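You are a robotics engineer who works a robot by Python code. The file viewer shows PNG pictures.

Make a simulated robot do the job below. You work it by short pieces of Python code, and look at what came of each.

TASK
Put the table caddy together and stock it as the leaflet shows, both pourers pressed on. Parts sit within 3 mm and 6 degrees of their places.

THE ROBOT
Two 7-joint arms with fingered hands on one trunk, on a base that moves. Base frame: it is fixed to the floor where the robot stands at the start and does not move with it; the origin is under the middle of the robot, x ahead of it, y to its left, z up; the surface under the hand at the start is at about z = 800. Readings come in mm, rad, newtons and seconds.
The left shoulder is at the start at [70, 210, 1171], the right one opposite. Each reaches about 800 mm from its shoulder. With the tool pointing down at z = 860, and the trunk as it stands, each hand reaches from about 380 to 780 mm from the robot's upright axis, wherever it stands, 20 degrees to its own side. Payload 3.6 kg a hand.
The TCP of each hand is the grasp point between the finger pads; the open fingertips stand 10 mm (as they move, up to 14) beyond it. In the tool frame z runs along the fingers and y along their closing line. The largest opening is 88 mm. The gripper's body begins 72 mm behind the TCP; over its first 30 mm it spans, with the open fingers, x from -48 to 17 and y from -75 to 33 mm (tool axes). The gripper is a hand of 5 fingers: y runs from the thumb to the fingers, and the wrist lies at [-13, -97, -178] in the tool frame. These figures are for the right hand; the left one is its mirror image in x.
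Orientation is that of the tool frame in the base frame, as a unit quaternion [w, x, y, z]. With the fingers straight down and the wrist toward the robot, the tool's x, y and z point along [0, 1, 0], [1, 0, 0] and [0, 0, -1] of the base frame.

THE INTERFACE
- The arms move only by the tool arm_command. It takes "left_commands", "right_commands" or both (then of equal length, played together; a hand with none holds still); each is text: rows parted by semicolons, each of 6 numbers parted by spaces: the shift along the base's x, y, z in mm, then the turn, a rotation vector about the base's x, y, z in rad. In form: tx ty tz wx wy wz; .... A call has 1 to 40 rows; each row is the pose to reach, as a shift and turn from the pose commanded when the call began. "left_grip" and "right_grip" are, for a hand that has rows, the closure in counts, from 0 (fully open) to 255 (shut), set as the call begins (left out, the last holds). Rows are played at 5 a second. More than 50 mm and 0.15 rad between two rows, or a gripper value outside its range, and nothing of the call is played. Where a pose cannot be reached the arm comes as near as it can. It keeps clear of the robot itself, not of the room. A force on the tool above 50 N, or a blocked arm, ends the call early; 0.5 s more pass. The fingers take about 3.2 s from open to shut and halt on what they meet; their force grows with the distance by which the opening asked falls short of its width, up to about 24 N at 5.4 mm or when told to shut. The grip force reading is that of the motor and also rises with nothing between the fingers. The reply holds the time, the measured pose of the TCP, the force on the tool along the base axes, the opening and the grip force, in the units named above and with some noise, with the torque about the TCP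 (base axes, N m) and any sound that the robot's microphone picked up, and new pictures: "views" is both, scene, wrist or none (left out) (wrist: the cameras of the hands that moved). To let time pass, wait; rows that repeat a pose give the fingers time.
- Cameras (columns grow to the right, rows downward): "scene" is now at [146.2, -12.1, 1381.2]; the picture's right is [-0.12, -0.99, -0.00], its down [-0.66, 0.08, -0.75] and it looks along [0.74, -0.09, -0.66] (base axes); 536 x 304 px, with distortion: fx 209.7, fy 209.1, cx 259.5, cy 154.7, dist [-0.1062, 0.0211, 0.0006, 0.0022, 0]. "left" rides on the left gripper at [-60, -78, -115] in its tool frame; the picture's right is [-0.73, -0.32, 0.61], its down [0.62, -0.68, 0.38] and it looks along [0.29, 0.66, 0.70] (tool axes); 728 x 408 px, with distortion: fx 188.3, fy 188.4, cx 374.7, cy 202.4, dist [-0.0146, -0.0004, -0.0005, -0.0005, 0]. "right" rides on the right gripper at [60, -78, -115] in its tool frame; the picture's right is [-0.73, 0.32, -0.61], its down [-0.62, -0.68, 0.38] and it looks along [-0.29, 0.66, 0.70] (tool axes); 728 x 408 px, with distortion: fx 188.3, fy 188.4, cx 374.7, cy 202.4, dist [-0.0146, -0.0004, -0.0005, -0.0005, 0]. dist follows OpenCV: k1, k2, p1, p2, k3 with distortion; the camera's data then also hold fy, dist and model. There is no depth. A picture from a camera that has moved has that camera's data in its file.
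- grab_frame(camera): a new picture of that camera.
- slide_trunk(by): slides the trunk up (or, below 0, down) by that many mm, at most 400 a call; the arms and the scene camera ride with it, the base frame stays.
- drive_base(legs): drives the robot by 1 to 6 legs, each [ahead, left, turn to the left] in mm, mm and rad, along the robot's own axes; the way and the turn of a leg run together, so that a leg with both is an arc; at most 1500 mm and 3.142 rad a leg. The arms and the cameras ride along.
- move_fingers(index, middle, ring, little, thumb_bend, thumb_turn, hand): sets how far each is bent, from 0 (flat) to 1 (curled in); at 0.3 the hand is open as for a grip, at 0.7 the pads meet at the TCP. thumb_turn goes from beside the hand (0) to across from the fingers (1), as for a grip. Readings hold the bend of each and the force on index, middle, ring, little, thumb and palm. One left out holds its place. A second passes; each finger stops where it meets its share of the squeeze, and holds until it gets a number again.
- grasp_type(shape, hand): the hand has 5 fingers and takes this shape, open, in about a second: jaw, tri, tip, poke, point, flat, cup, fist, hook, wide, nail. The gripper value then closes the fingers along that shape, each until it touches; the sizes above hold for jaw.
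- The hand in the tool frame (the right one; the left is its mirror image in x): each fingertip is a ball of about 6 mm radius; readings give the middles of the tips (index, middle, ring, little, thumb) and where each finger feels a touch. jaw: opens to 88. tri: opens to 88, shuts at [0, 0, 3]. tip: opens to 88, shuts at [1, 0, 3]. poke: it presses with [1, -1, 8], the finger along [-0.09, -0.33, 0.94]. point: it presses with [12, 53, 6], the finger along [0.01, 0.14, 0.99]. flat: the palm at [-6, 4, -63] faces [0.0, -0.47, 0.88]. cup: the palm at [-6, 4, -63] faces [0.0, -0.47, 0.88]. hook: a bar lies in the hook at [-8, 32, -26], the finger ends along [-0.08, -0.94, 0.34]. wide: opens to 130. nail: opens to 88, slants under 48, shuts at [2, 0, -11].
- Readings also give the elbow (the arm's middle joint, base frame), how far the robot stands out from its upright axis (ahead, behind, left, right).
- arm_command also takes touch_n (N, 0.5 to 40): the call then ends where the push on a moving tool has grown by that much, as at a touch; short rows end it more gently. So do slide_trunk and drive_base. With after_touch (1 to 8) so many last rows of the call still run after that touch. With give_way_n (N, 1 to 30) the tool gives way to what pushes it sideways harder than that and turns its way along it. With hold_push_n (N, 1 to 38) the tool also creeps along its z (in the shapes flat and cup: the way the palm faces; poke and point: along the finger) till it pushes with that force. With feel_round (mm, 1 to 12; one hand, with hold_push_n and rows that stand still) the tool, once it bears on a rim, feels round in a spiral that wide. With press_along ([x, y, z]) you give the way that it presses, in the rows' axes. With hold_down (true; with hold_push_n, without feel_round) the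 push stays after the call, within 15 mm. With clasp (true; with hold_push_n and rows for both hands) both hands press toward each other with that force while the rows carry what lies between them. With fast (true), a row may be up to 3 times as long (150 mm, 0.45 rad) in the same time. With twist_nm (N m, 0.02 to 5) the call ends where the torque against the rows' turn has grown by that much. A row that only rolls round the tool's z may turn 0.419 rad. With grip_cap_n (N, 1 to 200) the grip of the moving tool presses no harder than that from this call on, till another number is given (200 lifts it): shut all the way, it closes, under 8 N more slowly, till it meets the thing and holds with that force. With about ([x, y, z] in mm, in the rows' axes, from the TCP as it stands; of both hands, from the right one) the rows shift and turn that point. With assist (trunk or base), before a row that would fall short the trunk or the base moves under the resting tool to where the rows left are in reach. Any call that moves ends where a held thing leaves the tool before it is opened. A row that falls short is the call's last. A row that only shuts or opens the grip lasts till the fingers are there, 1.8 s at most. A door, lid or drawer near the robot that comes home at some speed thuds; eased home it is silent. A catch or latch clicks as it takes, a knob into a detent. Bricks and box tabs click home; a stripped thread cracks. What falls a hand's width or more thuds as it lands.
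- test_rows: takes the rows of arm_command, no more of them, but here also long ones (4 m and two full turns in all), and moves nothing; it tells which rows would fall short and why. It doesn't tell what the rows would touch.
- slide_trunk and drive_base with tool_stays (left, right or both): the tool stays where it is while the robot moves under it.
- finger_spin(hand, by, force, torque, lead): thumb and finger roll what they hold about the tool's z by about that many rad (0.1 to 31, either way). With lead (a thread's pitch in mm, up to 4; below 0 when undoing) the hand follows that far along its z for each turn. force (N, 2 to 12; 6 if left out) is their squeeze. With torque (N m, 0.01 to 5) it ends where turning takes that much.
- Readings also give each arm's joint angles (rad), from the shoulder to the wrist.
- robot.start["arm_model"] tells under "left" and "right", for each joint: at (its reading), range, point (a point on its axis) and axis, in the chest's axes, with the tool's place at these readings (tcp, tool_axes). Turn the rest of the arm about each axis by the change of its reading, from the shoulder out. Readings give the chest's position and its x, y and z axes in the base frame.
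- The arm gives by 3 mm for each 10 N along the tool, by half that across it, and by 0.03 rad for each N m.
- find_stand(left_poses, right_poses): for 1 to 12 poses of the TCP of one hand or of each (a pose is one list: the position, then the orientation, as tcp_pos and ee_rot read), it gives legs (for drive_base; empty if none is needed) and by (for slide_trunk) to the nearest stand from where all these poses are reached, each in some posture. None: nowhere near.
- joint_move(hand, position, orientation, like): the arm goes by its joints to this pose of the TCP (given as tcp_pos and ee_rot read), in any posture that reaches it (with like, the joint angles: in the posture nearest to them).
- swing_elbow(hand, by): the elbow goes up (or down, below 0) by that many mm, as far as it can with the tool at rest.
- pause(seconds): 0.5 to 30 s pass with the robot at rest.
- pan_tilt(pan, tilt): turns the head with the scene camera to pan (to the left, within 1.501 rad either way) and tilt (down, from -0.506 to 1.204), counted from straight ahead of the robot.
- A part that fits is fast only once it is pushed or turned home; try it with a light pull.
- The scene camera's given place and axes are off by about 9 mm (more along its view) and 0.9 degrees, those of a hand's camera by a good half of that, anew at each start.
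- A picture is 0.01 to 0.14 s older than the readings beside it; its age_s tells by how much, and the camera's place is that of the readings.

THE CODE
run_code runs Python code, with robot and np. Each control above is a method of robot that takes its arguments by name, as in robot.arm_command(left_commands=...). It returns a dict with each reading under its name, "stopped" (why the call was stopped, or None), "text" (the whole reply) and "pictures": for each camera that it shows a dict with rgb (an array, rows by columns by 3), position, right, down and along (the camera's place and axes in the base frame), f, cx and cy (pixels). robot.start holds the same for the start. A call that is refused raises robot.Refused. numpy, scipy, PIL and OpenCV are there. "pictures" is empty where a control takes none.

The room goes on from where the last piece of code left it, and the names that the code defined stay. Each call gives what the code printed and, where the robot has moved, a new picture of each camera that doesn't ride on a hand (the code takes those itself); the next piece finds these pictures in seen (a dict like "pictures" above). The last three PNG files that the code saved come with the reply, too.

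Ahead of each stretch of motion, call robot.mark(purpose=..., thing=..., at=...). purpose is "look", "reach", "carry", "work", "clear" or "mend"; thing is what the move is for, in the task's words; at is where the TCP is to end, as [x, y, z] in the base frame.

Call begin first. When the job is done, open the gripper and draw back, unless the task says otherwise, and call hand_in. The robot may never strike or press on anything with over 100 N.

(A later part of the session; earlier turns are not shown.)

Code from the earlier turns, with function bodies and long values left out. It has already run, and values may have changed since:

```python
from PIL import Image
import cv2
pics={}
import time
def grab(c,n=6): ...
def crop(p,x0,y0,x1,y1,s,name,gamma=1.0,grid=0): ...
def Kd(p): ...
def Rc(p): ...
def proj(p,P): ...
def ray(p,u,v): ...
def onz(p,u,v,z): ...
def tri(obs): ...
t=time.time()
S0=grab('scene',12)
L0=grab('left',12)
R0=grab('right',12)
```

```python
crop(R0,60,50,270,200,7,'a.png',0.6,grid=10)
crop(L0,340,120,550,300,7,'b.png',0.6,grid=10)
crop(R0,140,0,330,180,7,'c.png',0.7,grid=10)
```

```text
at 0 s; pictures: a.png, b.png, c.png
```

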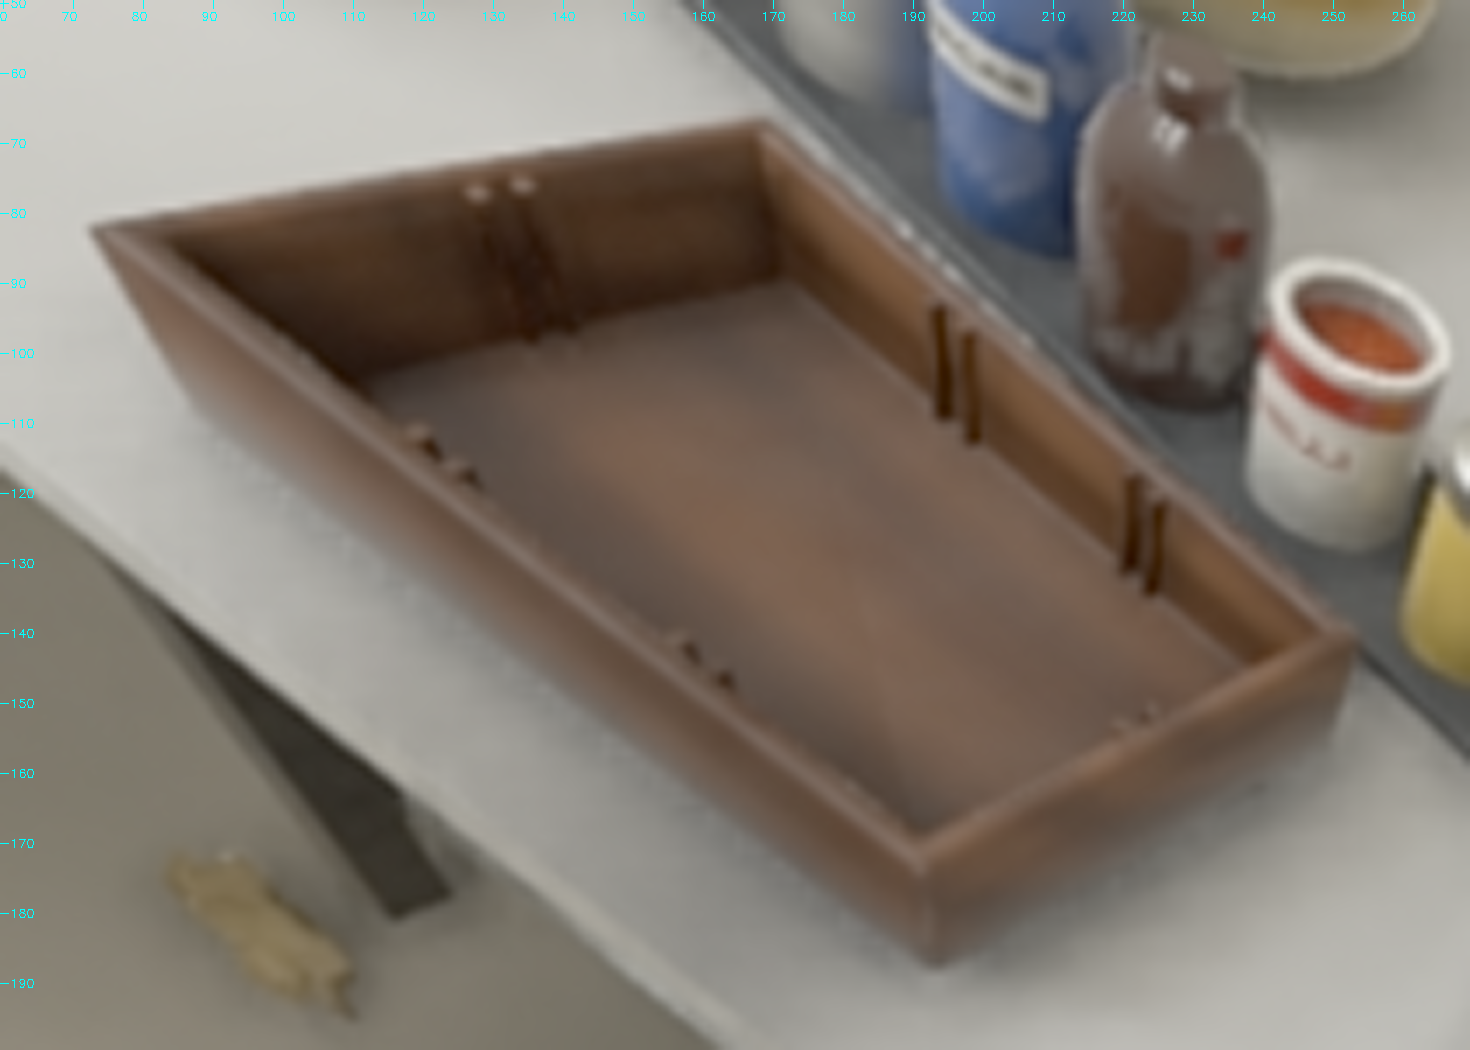

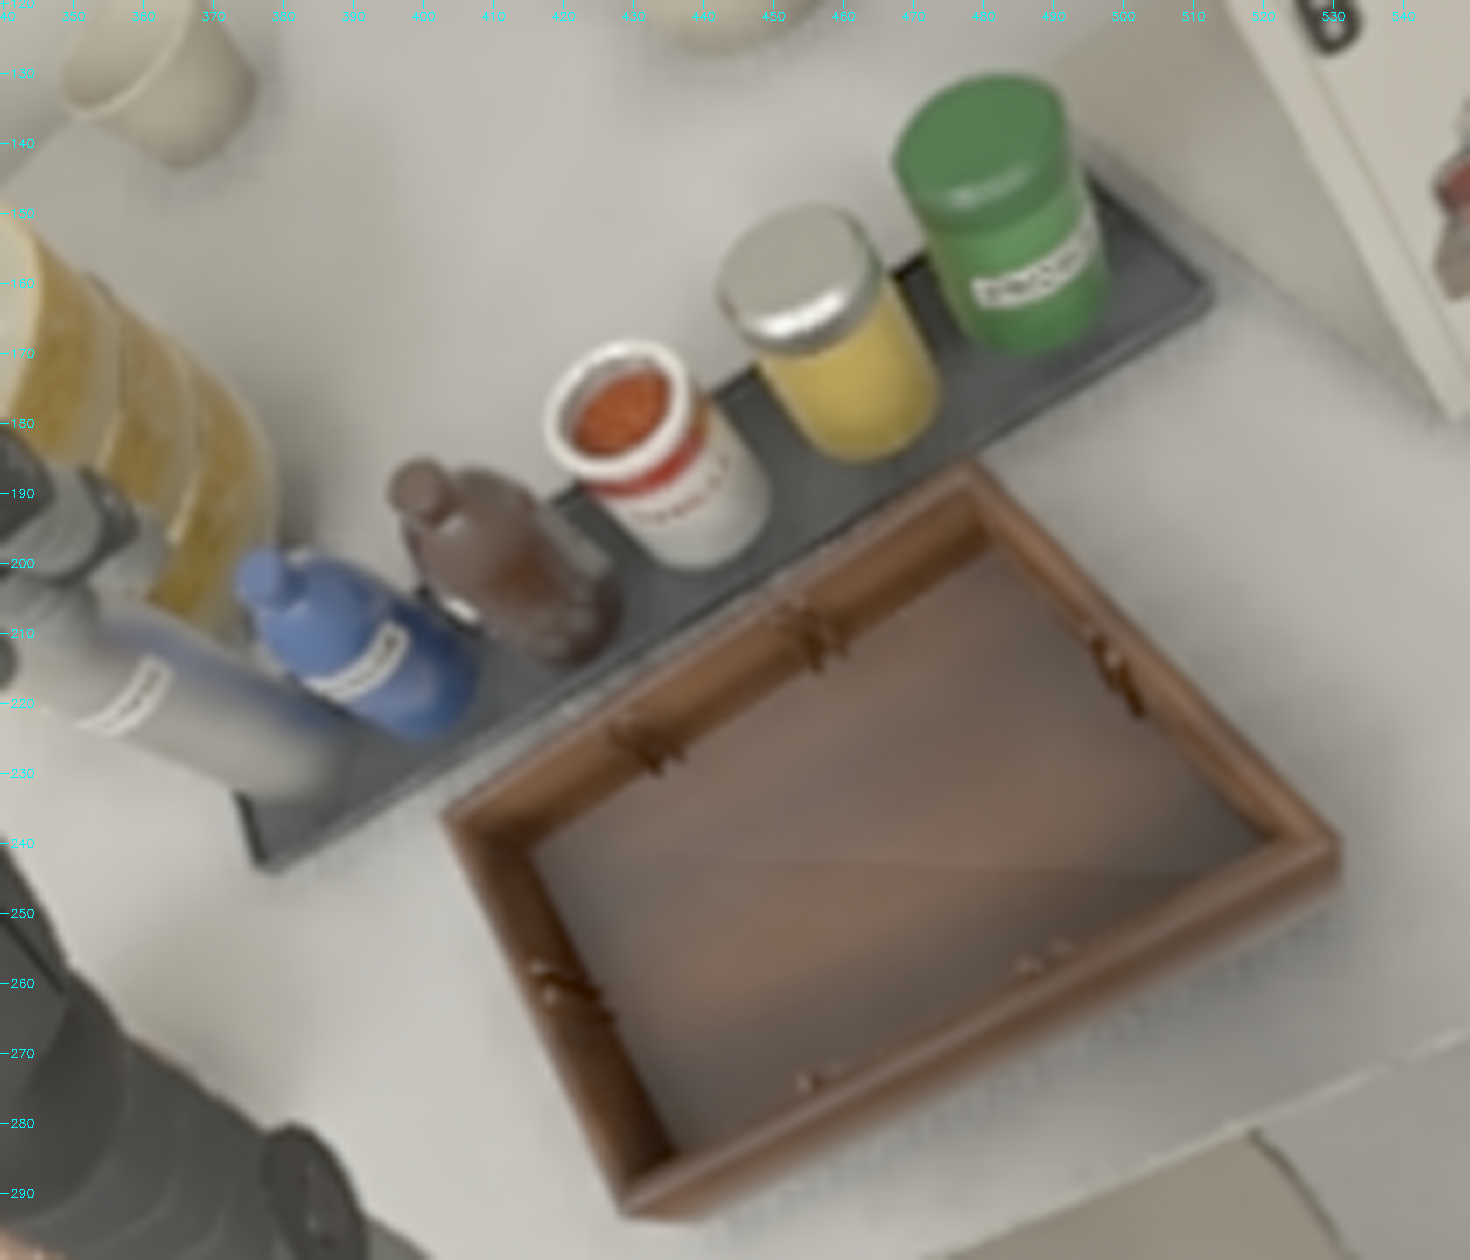

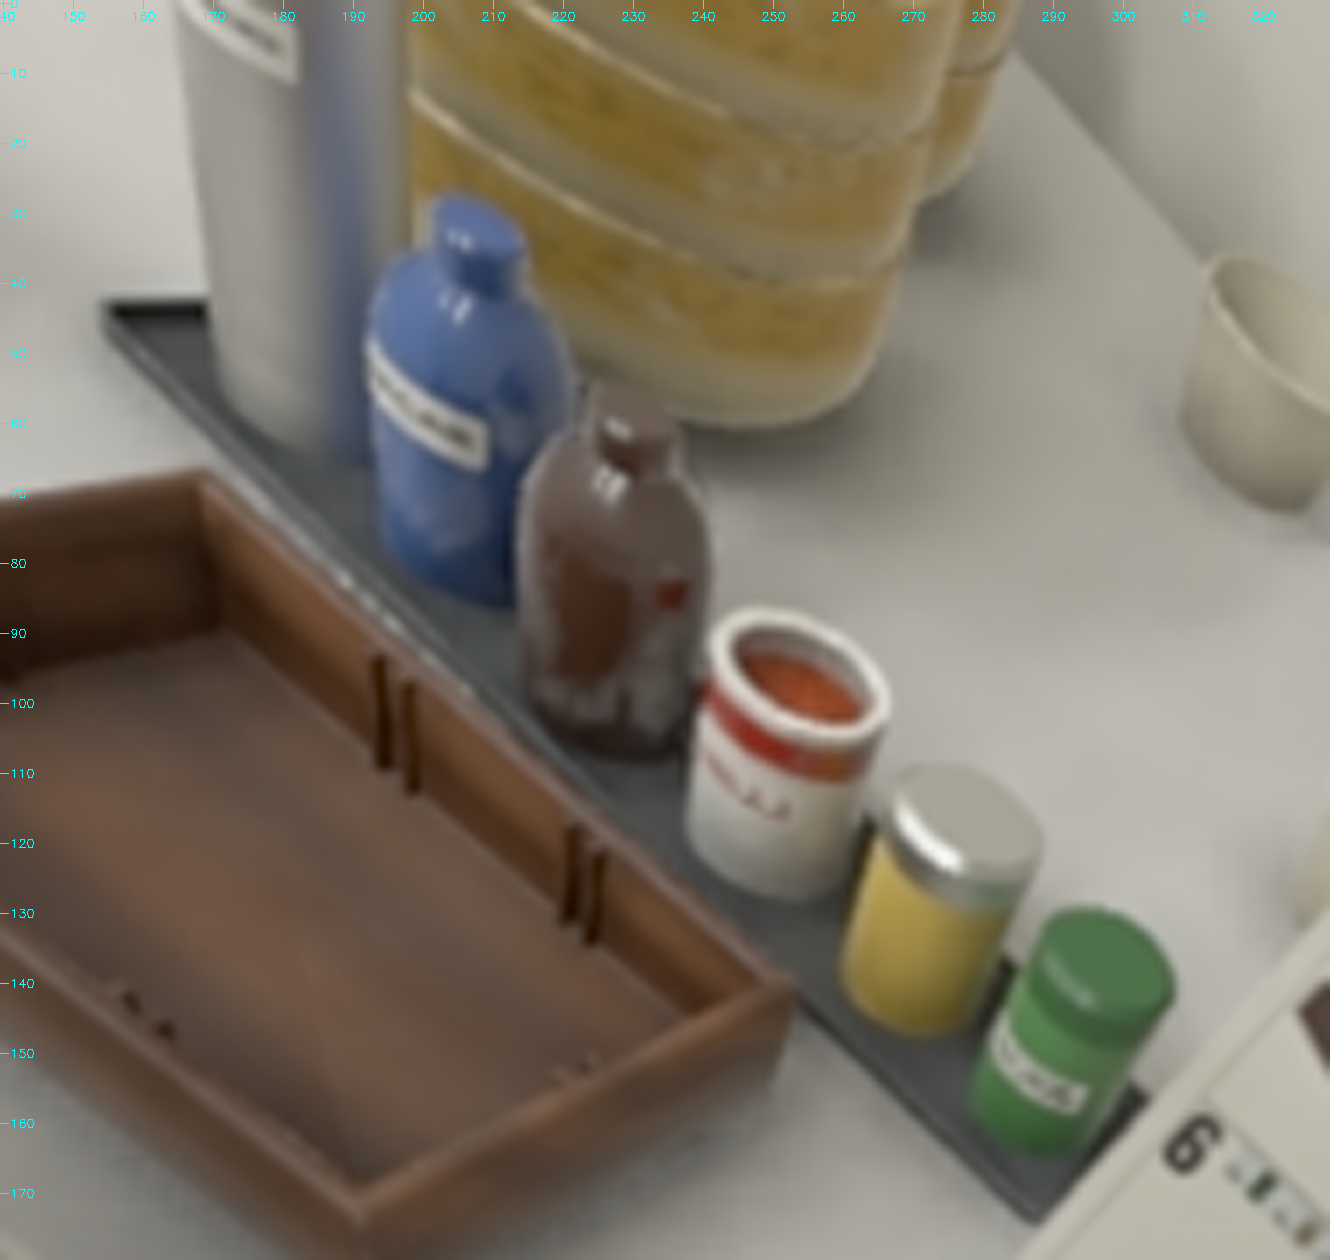

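```python
def cp(x0,y0,s): return lambda X,Y:(X/s+x0-.5,Y/s+y0-.5)
s1=cp(160,105,10); s2=cp(285,180,11); r1=cp(60,50,7); l1=cp(340,120,7); r2=cp(140,0,7); r3=cp(225,195,7); l2=cp(460,0,6); s3=cp(280,100,10); r4=cp(265,90,7)
O={
'tBL':[(S0,*s1(400,722)),(R0,*r1(765,117)),(L0,*l1(442,818))],
'tBR':[(S0,*s1(985,712)),(R0,*r1(1357,635)),(L0,*l1(970,458))],
'tFL':[(S0,*s1(337,1055)),(R0,*r1(90,230)),(L0,*l1(622,1212))],
'tFR':[(S0,*s1(1008,1040)),(R0,*r1(922,868)),(L0,*l1(1342,840))],
'bFR':[(S0,*s1(1003,1138)),(R0,*r1(935,968)),(L0,*l1(1340,882))],
'green':[(S0,*s1(1130,497)),(R0,*r2(1103,962)),(L0,*l1(978,138))],
'yellow':[(S0,*s1(960,493)),(R0,*r2(965,820)),(L0,*l1(793,265))],
'chilli':[(S0,*s1(775,510)),(R0,*r2(798,675)),(L0,*l1(618,408))],
'brown':[(S0,*s1(586,442)),(R0,*r2(632,412)),(L0,*l1(417,485))],
'blue':[(R0,*r2(478,225)),(L0,*l1(260,575))],
'lidknob':[(S0,*s2(520,330)),(R0,*r3(467,430)),(L0,*l2(1413,945))],
'LdivL':[(S0,*s2(203,170)),(R0,*r3(350,113)),(L0,*l2(825,1020))],
'LdivR':[(S0,*s2(818,153)),(R0,*r3(815,492))],
'Ls1':[(S0,*s2(403,166)),(R0,*r3(515,243)),(L0,*l2(1100,865))],
'Ls2':[(S0,*s2(620,160)),(R0,*r3(675,373)),(L0,*l2(1415,685))],
'matBL':[(S0,*s2(122,210)),(R0,*r3(345,92)),(L0,*l2(668,1078))],
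'matFL':[(S0,*s2(181,516)),(R0,*r3(68,331))],
'matFR':[(S0,*s2(1465,448)),(R0,*r3(1055,1047))],
'redtip':[(S0,*s2(700,340)),(R0,*r3(590,548))],
'whitetip':[(S0,*s2(927,265)),(R0,*r3(805,635))],
'S1R':[(S0,*s2(1357,135)),(R0,*r3(1182,792))],
'S2R':[(S0,*s2(1445,266)),(R0,*r3(1135,942))],
'leafTL':[(S0,*s3(105,70)),(R0,*r4(672,35)),(L0,*l2(52,203))],
'leafBL':[(S0,*s3(82,935)),(R0,*r4(55,745)),(L0,*l2(525,1080))],
}
for k,o in O.items():
    X,e=tri(o); print(k,X,e)
    if len(o)==3: print('    hands only',tri(o[1:])[0])
```

```text
tBL [662.65 139.56 834.06] [array([0.5, 1.2]), array([-1.1, -1.4]), array([-0.7, -1.2])]
    hands only [663.95 141.37 828.13]
tBR [650.52 -70.05 832.22] [array([1.2, 0.1]), array([-0.2, -0.5]), array([-1.4,  0.8])]
    hands only [647.83 -72.69 835.68]
tFL [517.54 143.58 841.67] [array([0.8, 1.7]), array([-1.9, -3.1]), array([-0.6, -1.5])]
    hands only [517.88 147.23 832.01]
tFR [505.36 -62.57 839.74] [array([2.1, 0.8]), array([-1.4, -1.5]), array([-2.8, -0.1])]
    hands only [503.74 -65.86 839.86]
bFR [506.54 -62.18 781.89] [array([2.2, 0.8]), array([-0.4, -2. ]), array([-2.3,  0.8])]
    hands only [504.74 -65.95 782.08]
green [ 713.49 -132.43  873.18] [array([1.6, 0. ]), array([ 0.2, -1.2]), array([-1.3,  2.1])]
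    hands only [ 709.91 -135.34  876.79]
yellow [722.71 -69.61 872.42] [array([1.3, 0.3]), array([ 0.4, -1.1]), array([-1.1,  1.5])]
    hands only [718.99 -72.5  875.58]
chilli [732.2    0.89 862.16] [array([0.7, 0.4]), array([ 0.4, -0.8]), array([-0.6,  0.7])]
    hands only [729.83  -1.05 863.49]
brown [734.21  67.89 899.67] [array([0.3, 0.5]), array([ 0.2, -0.7]), array([-0.3, -0.1])]
    hands only [733.89  67.62 898.52]
blue [754.17 138.04 894.96] [array([-0. ,  0.1]), array([-0., -0.])]
lidknob [ 486.75 -291.98  822.51] [array([ 3.6, -0. ]), array([-1.5, -2.6]), array([-4.9,  2.8])]
    hands only [ 485.56 -298.22  821.6 ]
LdivL [ 540.55 -207.79  839.37] [array([2.8, 0.5]), array([-0.8, -2.4]), array([-3.2,  1.8])]
    hands only [ 539.09 -212.44  838.66]
LdivR [ 535.01 -404.89  818.37] [array([2., 1.]), array([-0.7, -2.9])]
Ls1 [ 534.67 -268.65  841.49] [array([ 3.4, -0. ]), array([-1.5, -2.2]), array([-4.6,  2.8])]
    hands only [ 533.31 -274.23  841.97]
Ls2 [ 528.19 -333.07  843.23] [array([ 3.2, -0.4]), array([-1.6, -2. ]), array([-4.6,  3.1])]
    hands only [ 527.49 -338.93  843.05]
matBL [ 568.43 -197.81  784.66] [array([2.8, 0.4]), array([-1.1, -1.8]), array([-3.3,  1.3])]
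    hands only [ 566.57 -202.68  785.07]
matFL [ 467.56 -187.49  768.22] [array([1.5, 1.3]), array([ 0.1, -2.9])]
matFR [ 428.04 -592.49  780.02] [array([ 3.8, -0.2]), array([-3.3, -3.7])]
redtip [ 485.83 -349.8   799.74] [array([2.2, 1.2]), array([-0.6, -3.4])]
whitetip [ 495.06 -426.    811.12] [array([2.5, 0.9]), array([-1.2, -3.4])]
S1R [ 510.27 -578.67  833.08] [array([ 3.1, -0.1]), array([-2.7, -2.9])]
S2R [ 456.79 -568.57  839.93] [array([ 3.4, -0.3]), array([-3.1, -3.3])]
leafTL [ 753.11 -190.26 1049.3 ] [array([ 1.7, -1.4]), array([-0.6, -0.9]), array([-0.7,  4.8])]
    hands only [ 751.67 -192.93 1052.47]
leafBL [ 594.48 -175.54  782.45] [array([2.8, 1.2]), array([-0.7, -2.7]), array([-2.5,  0.9])]
    hands only [ 593.37 -180.78  778.06]
at 0 s; pictures: none, as the robot has not moved
```

```python
from scipy.spatial.transform import Rotation as Rot, Slerp
RD=Rot.from_matrix(np.array([[0,1,0],[1,0,0],[0,0,-1.]]))
def ori(yaw=0,pitch=0,roll=0):
    # yaw about base z; pitch>0 leans the hand back toward the wrist; roll about the closing line (deg)
    return Rot.from_euler('z',yaw,degrees=True)*Rot.from_euler('y',-pitch,degrees=True)*Rot.from_euler('x',roll,degrees=True)*RD
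def q2R(q): return Rot.from_quat([q[1],q[2],q[3],q[0]])
def R2q(R):
    q=R.as_quat(); return [float(q[3]),float(q[0]),float(q[1]),float(q[2])]
def P7(p,R): return [float(v) for v in p]+R2q(R)
r=robot.grab_frame(camera='right'); print(r.keys()); print(r['text'])
for name,p,R in [('Ldiv',[530,-305,825],ori(-5)),('Lplace',[583,38,825],ori(-4)),('S1',[515,-515,825],ori(-5)),('S2',[462,-505,825],ori(-5)),('Sp1',[585,71,825],ori(86)),('Sp2',[581,5,825],ori(86)),
  ('green',[711,-134,860],ori(-4)),('green-50',[711,-134,860],ori(-50)),('gp-50',[546,-25,860],ori(-50)),('yel',[720,-71,860],ori(-4)),('chil',[731,0,850],ori(-4)),('brown',[734,68,860],ori(-4)),('blue',[754,138,860],ori(-4)),('pour',[620,101,910],ori(-4))]:
    print(name,robot.find_stand(right_poses=[P7(p,R)])['text'])
for name,p,R in [('tube',[755,205,990],ori(-4)),('tubeP',[611,-30,990],ori(-4)),('blue',[754,138,860],ori(-4)),('brown',[734,68,860],ori(-4)),('chil',[731,0,850],ori(-4)),('yel',[720,-71,860],ori(-4)),('pourer',[486,-350,795],ori(-45))]:
    print('L',name,robot.find_stand(left_poses=[P7(p,R)])['text'])
# tube top
for z in (990,1010,1030): print(z,onz(S0,*s1(160,143),z))
print(onz(S0,*s1(290,660),788))
```

```text
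dict_keys(['stopped', 'text', 'taken', 'pictures'])
taken
Ldiv legs: []
by: 0.0
Lplace legs: [[75.0, 0.0, 0.0]]
by: 0.0
S1 legs: []
by: -100.0
S2 legs: []
by: 0.0
Sp1 legs: [[150.0, 0.0, 0.0]]
by: 0.0
Sp2 legs: [[75.0, 75.0, 0.0]]
by: 0.0
green legs: [[75.0, 0.0, 0.0]]
by: -100.0
green-50 legs: [[150.0, 0.0, 0.0]]
by: 0.0
gp-50 legs: [[0.0, 75.0, 0.0]]
by: 0.0
yel legs: [[150.0, 0.0, 0.0]]
by: 0.0
chil legs: [[150.0, 75.0, 0.0]]
by: 0.0
brown legs: [[150.0, 75.0, 0.0]]
by: 0.0
blue legs: [[225.0, 75.0, 0.0]]
by: 0.0
pour legs: [[75.0, 75.0, 0.0]]
by: 0.0
L tube legs: [[150.0, 0.0, 0.0]]
by: 0.0
L tubeP legs: [[0.0, -75.0, 0.0]]
by: 0.0
L blue legs: [[150.0, 0.0, 0.0]]
by: 0.0
L brown legs: [[150.0, 0.0, 0.0]]
by: 0.0
L chil legs: [[150.0, 0.0, 0.0]]
by: 0.0
L yel legs: [[150.0, -75.0, 0.0]]
by: 0.0
L pourer legs: [[75.0, -150.0, 0.0]]
by: 0.0
990 [815.85 214.1  990.  ]
1010 [ 781.62  202.54 1010.  ]
1030 [ 747.38  190.98 1030.  ]
[751.51 202.52 788.  ]
at 0 s; pictures: scene
```

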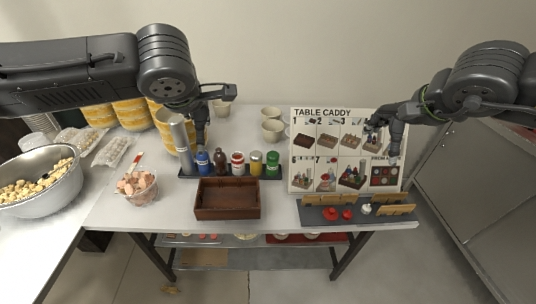

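```python
for z in (150,250,350):
    print(z,[onz(R0,u/2,v/2,z).round() for u,v in [(0,580),(120,583),(240,622),(300,660),(318,700)]],[onz(L0,u/2,v/2,z).round() for u,v in [(1085,750),(1230,695),(1300,700)]])
print('table edge',[onz(S0,u/3,v/3,783).round() for u,v in [(250,680),(600,686),(900,686),(1250,663),(110,900),(180,780)]])
print('legs',[onz(S0,u/3,v/3,0).round() for u,v in [(520,845),(998,840)]])
AM=robot.start['arm_model']
def fk(hand,q,full=False):
    m=AM[hand]; T=np.eye(3); t=np.zeros(3); pts=[]
    for i in range(7):
        a=np.array(m['axis'][i]); a=a/np.linalg.norm(a); p=np.array(m['point'][i])
        pts.append(T@p+t)
        Ri=Rot.from_rotvec(a*(q[i]-m['at'][i])).as_matrix()
        t=T@(p-Ri@p)+t; T=T@Ri
    P=T@np.array(m['tcp'])+t; Rm=T@np.array(m['tool_axes']).T
    return (P,Rm,np.array(pts)) if full else (P,Rm)
from scipy.optimize import least_squares
def ik(hand,p,R,chest,q0=None,yawb=0):
    m=AM[hand]; lo,hi=np.array(m['range']).T
    Rb=Rot.from_euler('z',yawb).as_matrix()
    p=Rb.T@(np.array(p,float)-chest); Rt=Rb.T@R.as_matrix()
    q0=np.clip(np.array(m['at'] if q0 is None else q0),lo+1e-3,hi-1e-3)
    def f(q):
        P,Rm=fk(hand,q)
        mar=np.minimum(q-lo,hi-q)
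        return np.r_[P-p,300*Rot.from_matrix(Rm@Rt.T).as_rotvec(),3*np.maximum(0,0.5-mar)]
    s=least_squares(f,q0,bounds=(lo,hi),max_nfev=80)
    return s.x,np.linalg.norm(s.fun[:6]),np.min(np.minimum(s.x-lo,hi-s.x))
RP=[('Ldiv',[530,-305,825],ori(-5)),('Lplace',[583,38,825],ori(-4)),('S1',[515,-515,825],ori(-5)),('S2',[462,-505,825],ori(-5)),('Sp1',[585,71,825],ori(86)),('Sp1h',[585,71,900],ori(86)),
  ('green',[711,-134,860],ori(-4)),('green-50',[711,-134,860],ori(-50)),('gp-50',[546,-25,860],ori(-50)),('pour',[620,101,910],ori(-4)),('pourh',[620,101,960],ori(-4)),('red-50',[486,-350,795],ori(-50))]
LP=[('tube',[755,200,1005],ori(-4)),('tubeh',[755,200,1090],ori(-4)),('tubeP',[611,-30,1005],ori(-4)),('tubePh',[611,-30,1090],ori(-4)),('blue',[754,138,860],ori(-4)),('brown',[734,68,860],ori(-4)),('chil',[731,0,850],ori(-4)),('yel',[720,-71,860],ori(-4)),('chilP',[555,105,850],ori(-90))]
print(robot.find_stand(right_poses=[P7(p,R) for n,p,R in RP],left_poses=[P7(p,R) for n,p,R in LP])['text'])
for ch in ([110,0,1070],[130,0,1100],[100,0,1020]):
    print(ch)
    print([(n,)+tuple(np.round(ik('right',p,R,np.array(ch))[1:],2).tolist()) for n,p,R in RP])
    print([(n,)+tuple(np.round(ik('left',p,R,np.array(ch))[1:],2).tolist()) for n,p,R in LP])
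```

```text
150 [array([162., 241., 150.]), array([213., 141., 150.]), array([230., -20., 150.]), array([ 217., -132.,  150.]), array([ 180., -200.,  150.])] [array([231., 141., 150.]), array([ 230., -109.,  150.]), array([ 196., -180.,  150.])]
250 [array([180., 197., 250.]), array([226., 106., 250.]), array([241., -40., 250.]), array([ 229., -142.,  250.]), array([ 196., -203.,  250.])] [array([249., 128., 250.]), array([248., -99., 250.]), array([ 217., -164.,  250.])]
350 [array([198., 154., 350.]), array([240.,  72., 350.]), array([253., -60., 350.]), array([ 242., -152.,  350.]), array([ 212., -207.,  350.])] [array([266., 115., 350.]), array([265., -90., 350.]), array([ 238., -148.,  350.])]
table edge [array([529., 533., 783.]), array([493., 135., 783.]), array([ 458., -175.,  783.]), array([ 426., -570.,  783.]), array([317., 557., 783.]), array([419., 554., 783.])]
legs [array([595., 468.,   0.]), array([ 497., -501.,    0.])]
legs: [[150.0, 0.0, 0.0]]
by: 0.0
[110, 0, 1070]
[('Ldiv', 0.01, 0.15), ('Lplace', 114.55, 0.0), ('S1', 0.03, 0.01), ('S2', 0.1, 0.0), ('Sp1', 107.95, 0.0), ('Sp1h', 91.18, 0.0), ('green', 16.22, 0.0), ('green-50', 71.88, 0.0), ('gp-50', 109.11, 0.0), ('pour', 147.71, 0.0), ('pourh', 140.35, 0.0), ('red-50', 0.03, 0.1)]
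[('tube', 0.0, 0.45), ('tubeh', 0.01, 0.36), ('tubeP', 0.0, 0.43), ('tubePh', 0.0, 0.38), ('blue', 0.0, 0.5), ('brown', 0.0, 0.5), ('chil', 0.0, 0.49), ('yel', 0.0, 0.4), ('chilP', 0.0, 0.58)]
[130, 0, 1100]
[('Ldiv', 0.02, 0.12), ('Lplace', 124.33, 0.0), ('S1', 0.06, 0.0), ('S2', 2.4, 0.0), ('Sp1', 111.01, 0.0), ('Sp1h', 86.52, 0.0), ('green', 18.63, 0.0), ('green-50', 72.98, 0.0), ('gp-50', 113.91, 0.0), ('pour', 150.89, 0.0), ('pourh', 140.76, 0.0), ('red-50', 0.04, 0.08)]
[('tube', 0.0, 0.47), ('tubeh', 0.0, 0.39), ('tubeP', 0.0, 0.43), ('tubePh', 0.0, 0.4), ('blue', 0.0, 0.5), ('brown', 0.0, 0.5), ('chil', 0.0, 0.48), ('yel', 0.0, 0.41), ('chilP', 0.0, 0.54)]
[100, 0, 1020]
[('Ldiv', 0.01, 0.16), ('Lplace', 99.67, 0.0), ('S1', 0.04, 0.11), ('S2', 0.04, 0.11), ('Sp1', 100.03, 0.0), ('Sp1h', 93.47, 0.0), ('green', 6.44, 0.0), ('green-50', 64.27, 0.0), ('gp-50', 107.46, 0.0), ('pour', 142.33, 0.0), ('pourh', 139.67, 0.0), ('red-50', 0.02, 0.08)]
[('tube', 0.0, 0.4), ('tubeh', 0.01, 0.28), ('tubeP', 0.0, 0.42), ('tubePh', 0.01, 0.31), ('blue', 0.0, 0.5), ('brown', 0.0, 0.49), ('chil', 0.0, 0.48), ('yel', 0.01, 0.38), ('chilP', 0.0, 0.5)]
at 0 s; pictures: scene
```

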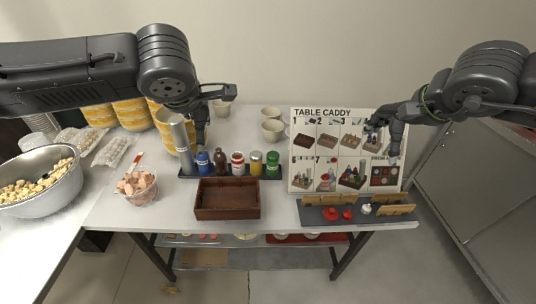

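```python
qs=[1.3,0.9,1.2,1.5,-1.4,0.5,-1.4]
for ch in ([110,0,1100],[120,0,1170],[110,0,1070],[100,0,1020]):
    print(ch)
    for n,p,R in RP+[('pre',[520,-305,930],ori(-5))]:
        q,e,mg=ik('right',p,R,np.array(ch),qs); print('  ',n,q,round(e,2),round(mg,2),(fk('right',q,True)[2][3]+ch).round())
```

```text
[110, 0, 1100]
   Ldiv [ 2.13 -0.29  2.57  2.33 -0.64 -0.93 -2.33] 0.03 0.0 [ 443. -137. 1239.]
   Lplace [ 0.09 -0.4  -0.48  1.9  -0.61 -1.41  0.35] 47.42 0.0 [228. -77. 827.]
   S1 [ 2.03  0.29  2.24  1.86 -1.15 -1.01 -2.26] 0.0 0.33 [ 442. -318. 1214.]
   S2 [ 2.18  0.4   2.24  2.02 -1.17 -0.98 -2.49] 0.0 0.33 [ 411. -350. 1244.]
   Sp1 [ 1.37 -0.4   2.57  0.03  1.13  1.34  1.85] 114.02 0.0 [ 456. -104. 1020.]
   Sp1h [ 1.86  0.33 -2.    1.85 -1.57  0.52 -3.  ] 53.47 0.0 [ 467. -284. 1175.]
   green [ 0.58 -0.4   0.18  1.62 -0.42 -1.41 -0.13] 32.69 0.0 [359. -94. 879.]
   green-50 [ 1.56 -0.4   2.28  0.32 -2.86 -1.25  1.22] 94.88 0.0 [ 468. -110. 1079.]
   gp-50 [ 1.38 -0.4   2.34  0.03 -2.86 -1.41  1.32] 221.1 0.0 [ 459. -109. 1027.]
   pour [ 0.39 -0.4  -0.55  1.67 -0.5  -1.41  0.52] 97.13 0.0 [306. -76. 855.]
   pourh [ 0.45 -0.4  -0.54  1.7  -0.47 -1.41  0.5 ] 125.42 0.0 [320. -76. 862.]
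   red-50 [ 1.99 -0.4   2.57  2.37 -0.21 -0.65 -1.86] 5.17 0.0 [ 450. -104. 1196.]
   pre [ 2.54 -0.31  2.53  2.42 -1.03 -0.75 -2.12] 0.04 0.03 [ 364. -131. 1333.]
[120, 0, 1170]
   Ldiv [ 1.86 -0.3   2.57  2.24 -0.46 -1.06 -2.37] 0.03 0.0 [ 480. -134. 1233.]
   Lplace [ 0.06 -0.4  -0.47  1.8  -0.62 -1.41  0.4 ] 5.59 0.0 [231. -77. 896.]
   S1 [ 1.8   0.32  2.31  1.78 -0.96 -1.09 -2.33] 0.01 0.25 [ 469. -326. 1216.]
   S2 [ 1.91  0.44  2.34  1.94 -0.98 -1.09 -2.57] 0.01 0.22 [ 447. -360. 1241.]
   Sp1 [ 1.21 -0.4   2.07  0.03  1.61  1.21  1.76] 106.07 0.0 [ 457. -113. 1056.]
   Sp1h [ 1.38 -0.4   2.57  0.03  1.14  1.36  1.85] 122.43 0.0 [ 466. -104. 1092.]
   green [ 0.47 -0.34  0.12  1.63 -0.36 -1.41 -0.08] 0.05 0.0 [ 345. -110.  925.]
   green-50 [ 1.39 -0.4   2.19  0.26 -2.86 -1.17  1.33] 92.42 0.0 [ 471. -111. 1101.]
   gp-50 [ 1.25 -0.4   2.27  0.03 -2.86 -1.41  1.41] 209.0 0.0 [ 458. -110. 1061.]
   pour [ 0.3  -0.4  -0.57  1.64 -0.54 -1.41  0.55] 58.8 0.0 [294. -75. 914.]
   pourh [ 0.32 -0.4  -0.57  1.7  -0.53 -1.41  0.52] 88.05 0.0 [299. -75. 917.]
   red-50 [ 1.72 -0.4   2.57  2.25 -0.04 -0.74 -1.86] 4.76 0.0 [ 476. -104. 1191.]
   pre [ 2.29 -0.26  2.57  2.43 -0.72 -0.9  -2.37] 0.03 0.0 [ 429. -145. 1350.]
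[110, 0, 1070]
   Ldiv [ 2.25 -0.28  2.57  2.36 -0.73 -0.87 -2.3 ] 0.03 0.0 [ 424. -139. 1241.]
   Lplace [ 0.09 -0.4  -0.5   1.94 -0.61 -1.41  0.33] 65.59 0.0 [228. -77. 797.]
   S1 [ 2.13  0.27  2.2   1.89 -1.23 -0.99 -2.22] 0.0 0.37 [ 431. -313. 1210.]
   S2 [ 2.27  0.36  2.18  2.05 -1.25 -0.96 -2.43] 0.0 0.38 [ 400. -339. 1239.]
   Sp1 [ 1.44 -0.4   2.57  0.03  1.15  1.4   1.88] 118.18 0.0 [ 460. -104. 1008.]
   Sp1h [ 1.82  0.37 -1.86  1.86 -1.57  0.67 -3.  ] 57.26 0.0 [ 466. -294. 1137.]
   green [ 0.62 -0.4   0.18  1.63 -0.43 -1.41 -0.13] 49.81 0.0 [367. -94. 856.]
   green-50 [ 1.64 -0.4   2.32  0.35 -2.86 -1.28  1.17] 96.8 0.0 [ 469. -109. 1071.]
   gp-50 [ 1.44 -0.4   2.36  0.03 -2.86 -1.41  1.29] 229.43 0.0 [ 463. -108. 1013.]
   pour [ 0.42 -0.4  -0.54  1.69 -0.48 -1.41  0.5 ] 114.2 0.0 [314. -76. 829.]
   pourh [ 0.5  -0.4  -0.53  1.7  -0.44 -1.41  0.5 ] 141.96 0.0 [332. -76. 840.]
   red-50 [ 2.11 -0.4   2.57  2.41 -0.29 -0.6  -1.86] 4.73 0.0 [ 437. -104. 1199.]
   pre [ 2.61 -0.38  2.48  2.41 -1.2  -0.76 -1.95] 0.04 0.02 [ 345. -112. 1310.]
[100, 0, 1020]
   Ldiv [ 2.44 -0.28  2.57  2.35 -0.93 -0.74 -2.17] 0.03 0.0 [ 377. -139. 1234.]
   Lplace [ 0.15 -0.4  -0.49  1.97 -0.59 -1.41  0.31] 94.75 0.0 [234. -77. 750.]
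   S1 [ 2.25  0.21  2.15  1.89 -1.38 -0.96 -2.08] 0.0 0.42 [ 406. -298. 1194.]
   S2 [ 2.38  0.27  2.12  2.05 -1.39 -0.93 -2.27] 0.0 0.45 [ 376. -314. 1221.]
   Sp1 [ 1.86  0.33 -2.    1.83 -1.57  0.53 -3.  ] 59.24 0.0 [ 457. -283. 1096.]
   Sp1h [ 1.74  0.39 -1.61  1.84 -1.57  0.91 -3.  ] 67.89 0.0 [ 458. -299. 1070.]
   green [ 0.75 -0.4   0.21  1.54 -0.46 -1.41 -0.13] 71.45 0.0 [383. -95. 833.]
   green-50 [ 0.85 -0.4   0.19  1.29 -0.91 -1.41  0.67] 99.6 0.0 [400. -95. 854.]
   gp-50 [ 1.54 -0.4   2.4   0.03 -2.86 -1.41  1.24] 232.75 0.0 [ 457. -108.  992.]
   pour [ 0.57 -0.4  -0.51  1.62 -0.41 -1.41  0.51] 138.34 0.0 [339. -77. 802.]
   pourh [ 0.75 -0.4  -0.49  1.5  -0.31 -1.41  0.54] 163.68 0.0 [376. -77. 836.]
   red-50 [ 2.32 -0.4   2.57  2.43 -0.47 -0.46 -1.8 ] 4.46 0.0 [ 395. -104. 1199.]
   pre [ 2.74 -0.4   2.47  2.34 -1.49 -0.72 -1.68] 0.04 0.0 [ 299. -106. 1279.]
at 0 s; pictures: none, as the robot has not moved
```

```python
rng=np.random.default_rng(0)
ch=np.array([120,0,1100]);lo,hi=np.array(AM['right']['range']).T
for n,p,R in [RP[1],RP[4],RP[8]]:
    sols=[]
    for i in range(25):
        q,e,mg=ik('right',p,R,ch,rng.uniform(lo,hi))
        if e<1 and not any(np.abs(q-s).max()<0.3 for s in sols):
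            sols.append(q); print(n,q,round(mg,2),(fk('right',q,True)[2][3]+ch).round())
```

```text
Lplace [ 1.92  0.02 -2.24  1.9   1.04 -1.11  2.16] 0.3 [ 482. -193. 1189.]
Lplace [ 1.92  0.02 -2.24  1.9  -2.1   1.11 -0.98] 0.3 [ 482. -193. 1189.]
Sp1 [ 1.25  0.37 -1.46  1.62 -1.68  0.96  2.82] 0.18 [ 470. -293. 1010.]
Sp1 [ 1.69  0.29 -2.05  1.62  1.95 -0.51 -0.41] 0.52 [ 488. -272. 1125.]
Sp1 [ 2.04 -0.02 -2.57  1.63 -2.73 -0.28 -1.64] 0.0 [ 471. -186. 1217.]
Sp1 [ 1.35  0.37 -1.59  1.63  1.55 -0.86 -0.31] 0.56 [ 476. -294. 1035.]
gp-50 [ 2.18 -0.12 -2.33  1.94 -1.49  1.23 -0.45] 0.19 [ 447. -152. 1256.]
gp-50 [ 2.18 -0.13 -2.34  1.94  1.66 -1.22  2.69] 0.2 [ 445. -150. 1258.]
at 0 s; pictures: none, as the robot has not moved
```

```python
qA=[1.9,0.4,-2.0,1.9,1.2,-1.1,1.5]
RP2=RP+[('S2h',[462,-505,900],ori(-5)),('white',[490,-430,795],ori(-5)),('lid',[486,-295,812],ori(-5))]
for ch in ([130,0,1170],[130,0,1100],[130,-40,1100],[110,-40,1070],[100,-40,1020],[100,-80,1070],[130,-40,1020]):
    print(ch)
    print('  ',[(n,)+tuple(np.round(ik('right',p,R,np.array(ch),qA)[1:],2).tolist()) for n,p,R in RP2])
    print('  ',[(n,)+tuple(np.round(ik('left',p,R,np.array(ch))[1:],2).tolist()) for n,p,R in LP])
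```

```text
[130, 0, 1170]
   [('Ldiv', 0.01, 0.24), ('Lplace', 0.01, 0.23), ('S1', 0.0, 0.5), ('S2', 0.0, 0.5), ('Sp1', 0.0, 0.57), ('Sp1h', 0.0, 0.65), ('green', 0.0, 0.47), ('green-50', 0.01, 0.17), ('gp-50', 0.03, 0.12), ('pour', 0.01, 0.28), ('pourh', 0.01, 0.29), ('red-50', 0.03, 0.0), ('S2h', 0.0, 0.44), ('white', 0.0, 0.45), ('lid', 0.01, 0.14)]
   [('tube', 0.0, 0.5), ('tubeh', 0.0, 0.46), ('tubeP', 0.0, 0.41), ('tubePh', 0.0, 0.43), ('blue', 0.0, 0.5), ('brown', 0.0, 0.5), ('chil', 0.0, 0.5), ('yel', 0.0, 0.4), ('chilP', 0.0, 0.62)]
[130, 0, 1100]
   [('Ldiv', 0.02, 0.12), ('Lplace', 0.01, 0.29), ('S1', 0.0, 0.5), ('S2', 0.0, 0.45), ('Sp1', 0.0, 0.65), ('Sp1h', 0.0, 0.7), ('green', 0.0, 0.43), ('green-50', 0.01, 0.16), ('gp-50', 0.02, 0.21), ('pour', 0.01, 0.29), ('pourh', 0.01, 0.3), ('red-50', 8.53, 0.0), ('S2h', 0.0, 0.4), ('white', 0.01, 0.32), ('lid', 2.07, 0.0)]
   [('tube', 0.0, 0.47), ('tubeh', 0.0, 0.39), ('tubeP', 0.0, 0.43), ('tubePh', 0.0, 0.4), ('blue', 0.0, 0.5), ('brown', 0.0, 0.5), ('chil', 0.0, 0.48), ('yel', 0.0, 0.41), ('chilP', 0.0, 0.54)]
[130, -40, 1100]
   [('Ldiv', 0.02, 0.08), ('Lplace', 0.01, 0.27), ('S1', 0.0, 0.47), ('S2', 0.01, 0.32), ('Sp1', 0.0, 0.63), ('Sp1h', 0.0, 0.66), ('green', 0.0, 0.42), ('green-50', 0.01, 0.16), ('gp-50', 0.02, 0.16), ('pour', 0.02, 0.18), ('pourh', 0.01, 0.19), ('red-50', 18.53, 0.0), ('S2h', 0.01, 0.26), ('white', 0.01, 0.21), ('lid', 13.31, 0.0)]
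   [('tube', 0.0, 0.47), ('tubeh', 0.0, 0.38), ('tubeP', 0.0, 0.42), ('tubePh', 0.0, 0.39), ('blue', 0.0, 0.5), ('brown', 0.0, 0.5), ('chil', 0.0, 0.49), ('yel', 0.0, 0.46), ('chilP', 0.0, 0.54)]
[110, -40, 1070]
   [('Ldiv', 0.02, 0.11), ('Lplace', 0.01, 0.31), ('S1', 0.0, 0.49), ('S2', 0.01, 0.33), ('Sp1', 0.0, 0.62), ('Sp1h', 0.0, 0.63), ('green', 0.0, 0.43), ('green-50', 0.01, 0.15), ('gp-50', 0.02, 0.17), ('pour', 0.02, 0.19), ('pourh', 0.02, 0.19), ('red-50', 16.14, 0.0), ('S2h', 0.01, 0.3), ('white', 0.01, 0.22), ('lid', 8.37, 0.0)]
   [('tube', 0.0, 0.46), ('tubeh', 0.01, 0.35), ('tubeP', 0.0, 0.43), ('tubePh', 0.0, 0.37), ('blue', 0.0, 0.5), ('brown', 0.0, 0.5), ('chil', 0.0, 0.5), ('yel', 0.0, 0.47), ('chilP', 0.0, 0.54)]
[100, -40, 1020]
   [('Ldiv', 0.02, 0.12), ('Lplace', 0.01, 0.34), ('S1', 0.0, 0.5), ('S2', 0.01, 0.33), ('Sp1', 0.0, 0.61), ('Sp1h', 0.0, 0.61), ('green', 0.0, 0.43), ('green-50', 0.01, 0.13), ('gp-50', 0.02, 0.16), ('pour', 0.02, 0.19), ('pourh', 0.02, 0.18), ('red-50', 23.43, 0.0), ('S2h', 0.01, 0.34), ('white', 0.01, 0.2), ('lid', 10.39, 0.0)]
   [('tube', 0.0, 0.4), ('tubeh', 0.01, 0.27), ('tubeP', 0.0, 0.41), ('tubePh', 0.01, 0.31), ('blue', 0.0, 0.5), ('brown', 0.0, 0.5), ('chil', 0.0, 0.49), ('yel', 0.0, 0.47), ('chilP', 0.0, 0.5)]
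[100, -80, 1070]
   [('Ldiv', 0.02, 0.12), ('Lplace', 0.01, 0.23), ('S1', 0.0, 0.41), ('S2', 0.01, 0.23), ('Sp1', 0.0, 0.5), ('Sp1h', 0.0, 0.5), ('green', 0.0, 0.43), ('green-50', 0.02, 0.1), ('gp-50', 0.02, 0.11), ('pour', 0.02, 0.06), ('pourh', 0.02, 0.06), ('red-50', 6.5, 0.0), ('S2h', 0.01, 0.2), ('white', 0.01, 0.16), ('lid', 4.62, 0.0)]
   [('tube', 0.0, 0.46), ('tubeh', 0.01, 0.34), ('tubeP', 0.0, 0.41), ('tubePh', 0.0, 0.36), ('blue', 0.0, 0.5), ('brown', 0.0, 0.5), ('chil', 0.0, 0.5), ('yel', 0.0, 0.49), ('chilP', 0.0, 0.5)]
[130, -40, 1020]
   [('Ldiv', 0.03, 0.01), ('Lplace', 0.01, 0.33), ('S1', 0.0, 0.41), ('S2', 0.01, 0.26), ('Sp1', 0.0, 0.66), ('Sp1h', 0.0, 0.62), ('green', 0.0, 0.4), ('green-50', 0.01, 0.15), ('gp-50', 0.02, 0.19), ('pour', 0.01, 0.19), ('pourh', 0.02, 0.19), ('red-50', 44.06, 0.0), ('S2h', 0.01, 0.28), ('white', 0.01, 0.12), ('lid', 35.49, 0.0)]
   [('tube', 0.0, 0.39), ('tubeh', 0.01, 0.27), ('tubeP', 0.0, 0.39), ('tubePh', 0.01, 0.29), ('blue', 0.0, 0.5), ('brown', 0.0, 0.48), ('chil', 0.0, 0.47), ('yel', 0.0, 0.45), ('chilP', 0.0, 0.5)]
at 0 s; pictures: none, as the robot has not moved
```

```python
FR=[]   # all averaged frames
last=robot.start
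def grab(c,n=6,tag=''):
    ps=[robot.grab_frame(camera=c)['pictures'][c] for i in range(n)]
    p=dict(ps[-1]); p['rgb']=np.mean([q['rgb'].astype(np.float32) for q in ps],0)
    p['sd']=np.std([q['position'] for q in ps],0)
    for k in ('position','right','down','along'): p[k]=np.mean([q[k] for q in ps],0)
    M=Rot.from_matrix(np.array([p['right'],p['down'],p['along']])).as_matrix()
    p['right'],p['down'],p['along']=M
    p['cam']=c;p['tag']=tag;p['read']={k:v for k,v in last.items() if k not in('pictures','text')}
    FR.append(p); return p
def show(r,hand=None,keys=('tcp_pos','ee_rot','wrist_force','torque','grip_width','finger forces','joint angles')):
    print('stopped:',r['stopped'],' t',r.get('time'))
    for h in ([hand] if hand else ['left','right']):
        for k in keys: print(' ',h,k,r.get(h+'_'+k))
    for k in r:
        if not k.startswith(('left_','right_')) and k not in ('pictures','text','stopped','time','stands out','chest axes','head pan, tilt','trunk travel left (down, up)','robot x, y, heading'): print(' ',k,r[k])
S0=grab('scene',8,'S0');L0=grab('left',8,'L0');R0=grab('right',8,'R0')
print(S0['sd'],L0['sd'],R0['sd'])
robot.mark(purpose='reach',thing='long divider',at=[525,-305,930])
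last=robot.drive_base(legs=[[115,15,0]])
print(last['text'])
S1=grab('scene',8,'S1');L1=grab('left',8,'L1');R1=grab('right',8,'R1')
for p in (S1,L1,R1): print(p['position'],p['sd'])
```

```text
[0. 0. 0.] [0. 0. 0.] [0. 0. 0.]
time: 1.8
left_tcp_pos: [621.8, 71.4, 1134.4]
left_ee_rot: [-0.003, 0.706, 0.708, -0.002]
left_wrist_force: [-0.8, -0.1, 0.1]
left_torque: [0.02, 0.0, 0.02]
left_grip_width: 87.8
left_finger_force: 0.0
left_shape: jaw
left_bend: [0.3, 0.3, 0.3, 0.3, 0.3, 0.97]
left_finger forces: [0.0, 0.1, 0.0, 0.0, 0.0, 0.0]
left_fingertips: [[-4.4, 48.8, 1.2], [9.0, 49.6, 2.4], [22.9, 49.8, -0.2], [35.7, 48.0, -16.4], [-0.3, -50.4, 1.4]]
left_joint angles: [2.098, 0.552, -1.717, 1.922, 1.401, -1.412, 1.393]
left_elbow: [426.1, 359.6, 1307.0]
right_tcp_pos: [552.8, -284.3, 1135.5]
right_ee_rot: [-0.002, 0.707, 0.707, 0.0]
right_wrist_force: [0.1, 0.4, -0.4]
right_torque: [0.0, -0.03, 0.0]
right_grip_width: 87.7
right_finger_force: 0.0
right_shape: jaw
right_bend: [0.3, 0.3, 0.3, 0.3, 0.3, 0.97]
right_finger forces: [0.0, 0.0, 0.0, 0.0, 0.1, 0.1]
right_fingertips: [[4.8, 49.6, 1.6], [-8.7, 49.8, 3.8], [-22.6, 49.5, 0.8], [-35.6, 48.1, -16.0], [-0.1, -50.3, 0.5]]
right_joint angles: [-0.002, 2.035, 0.304, 2.217, -1.492, 1.044, -2.299]
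right_elbow: [212.0, -465.7, 1315.5]
trunk travel left (down, up): [-707.0, 233.0]
robot x, y, heading: [114.1, 13.6, -0.0]
stands out: [570.0, 267.0, 408.0, 560.0]
chest position: [119.7, 14.8, 1171.7]
chest axes: [[1.0, 0.0001, -0.0037], [-0.0001, 1.0, 0.0006], [0.0037, -0.0006, 1.0]]
head pan, tilt: [-0.117, 0.721]
[ 263.4    3.1 1381. ] [0. 0. 0.]
[ 542.2   13.1 1247.5] [0. 0. 0.]
[ 474.4 -224.3 1250.3] [0. 0. 0.]
at 2 s; pictures: scene
```

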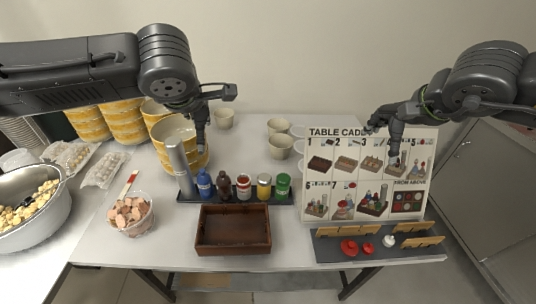

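```python
crop(S1,295,118,445,228,10,'a.png',0.9,grid=10)
crop(R1,0,0,728,408,2,'b.png',0.8,grid=50)
crop(L1,0,0,728,408,2,'c.png',0.8,grid=50)
for p in (L0,L1,R0,R1):
    h=p['cam'];rd=p['read'];Rt=q2R(rd[h+'_ee_rot'])
    print(p['tag'],Rt.inv().apply(p['position']-rd[h+'_tcp_pos']),Rt.inv().apply(p['along']).round(4).tolist())
```

```text
L0 [ -59.73  -81.43 -113.5 ] [0.2907, 0.658, 0.6946]
L1 [ -57.91  -80.56 -112.62] [0.2882, 0.6593, 0.6945]
R0 [  59.56  -78.16 -115.41] [-0.2895, 0.6571, 0.696]
R1 [  60.32  -78.72 -114.41] [-0.2908, 0.6557, 0.6968]
at 2 s; pictures: a.png, b.png, c.png
```

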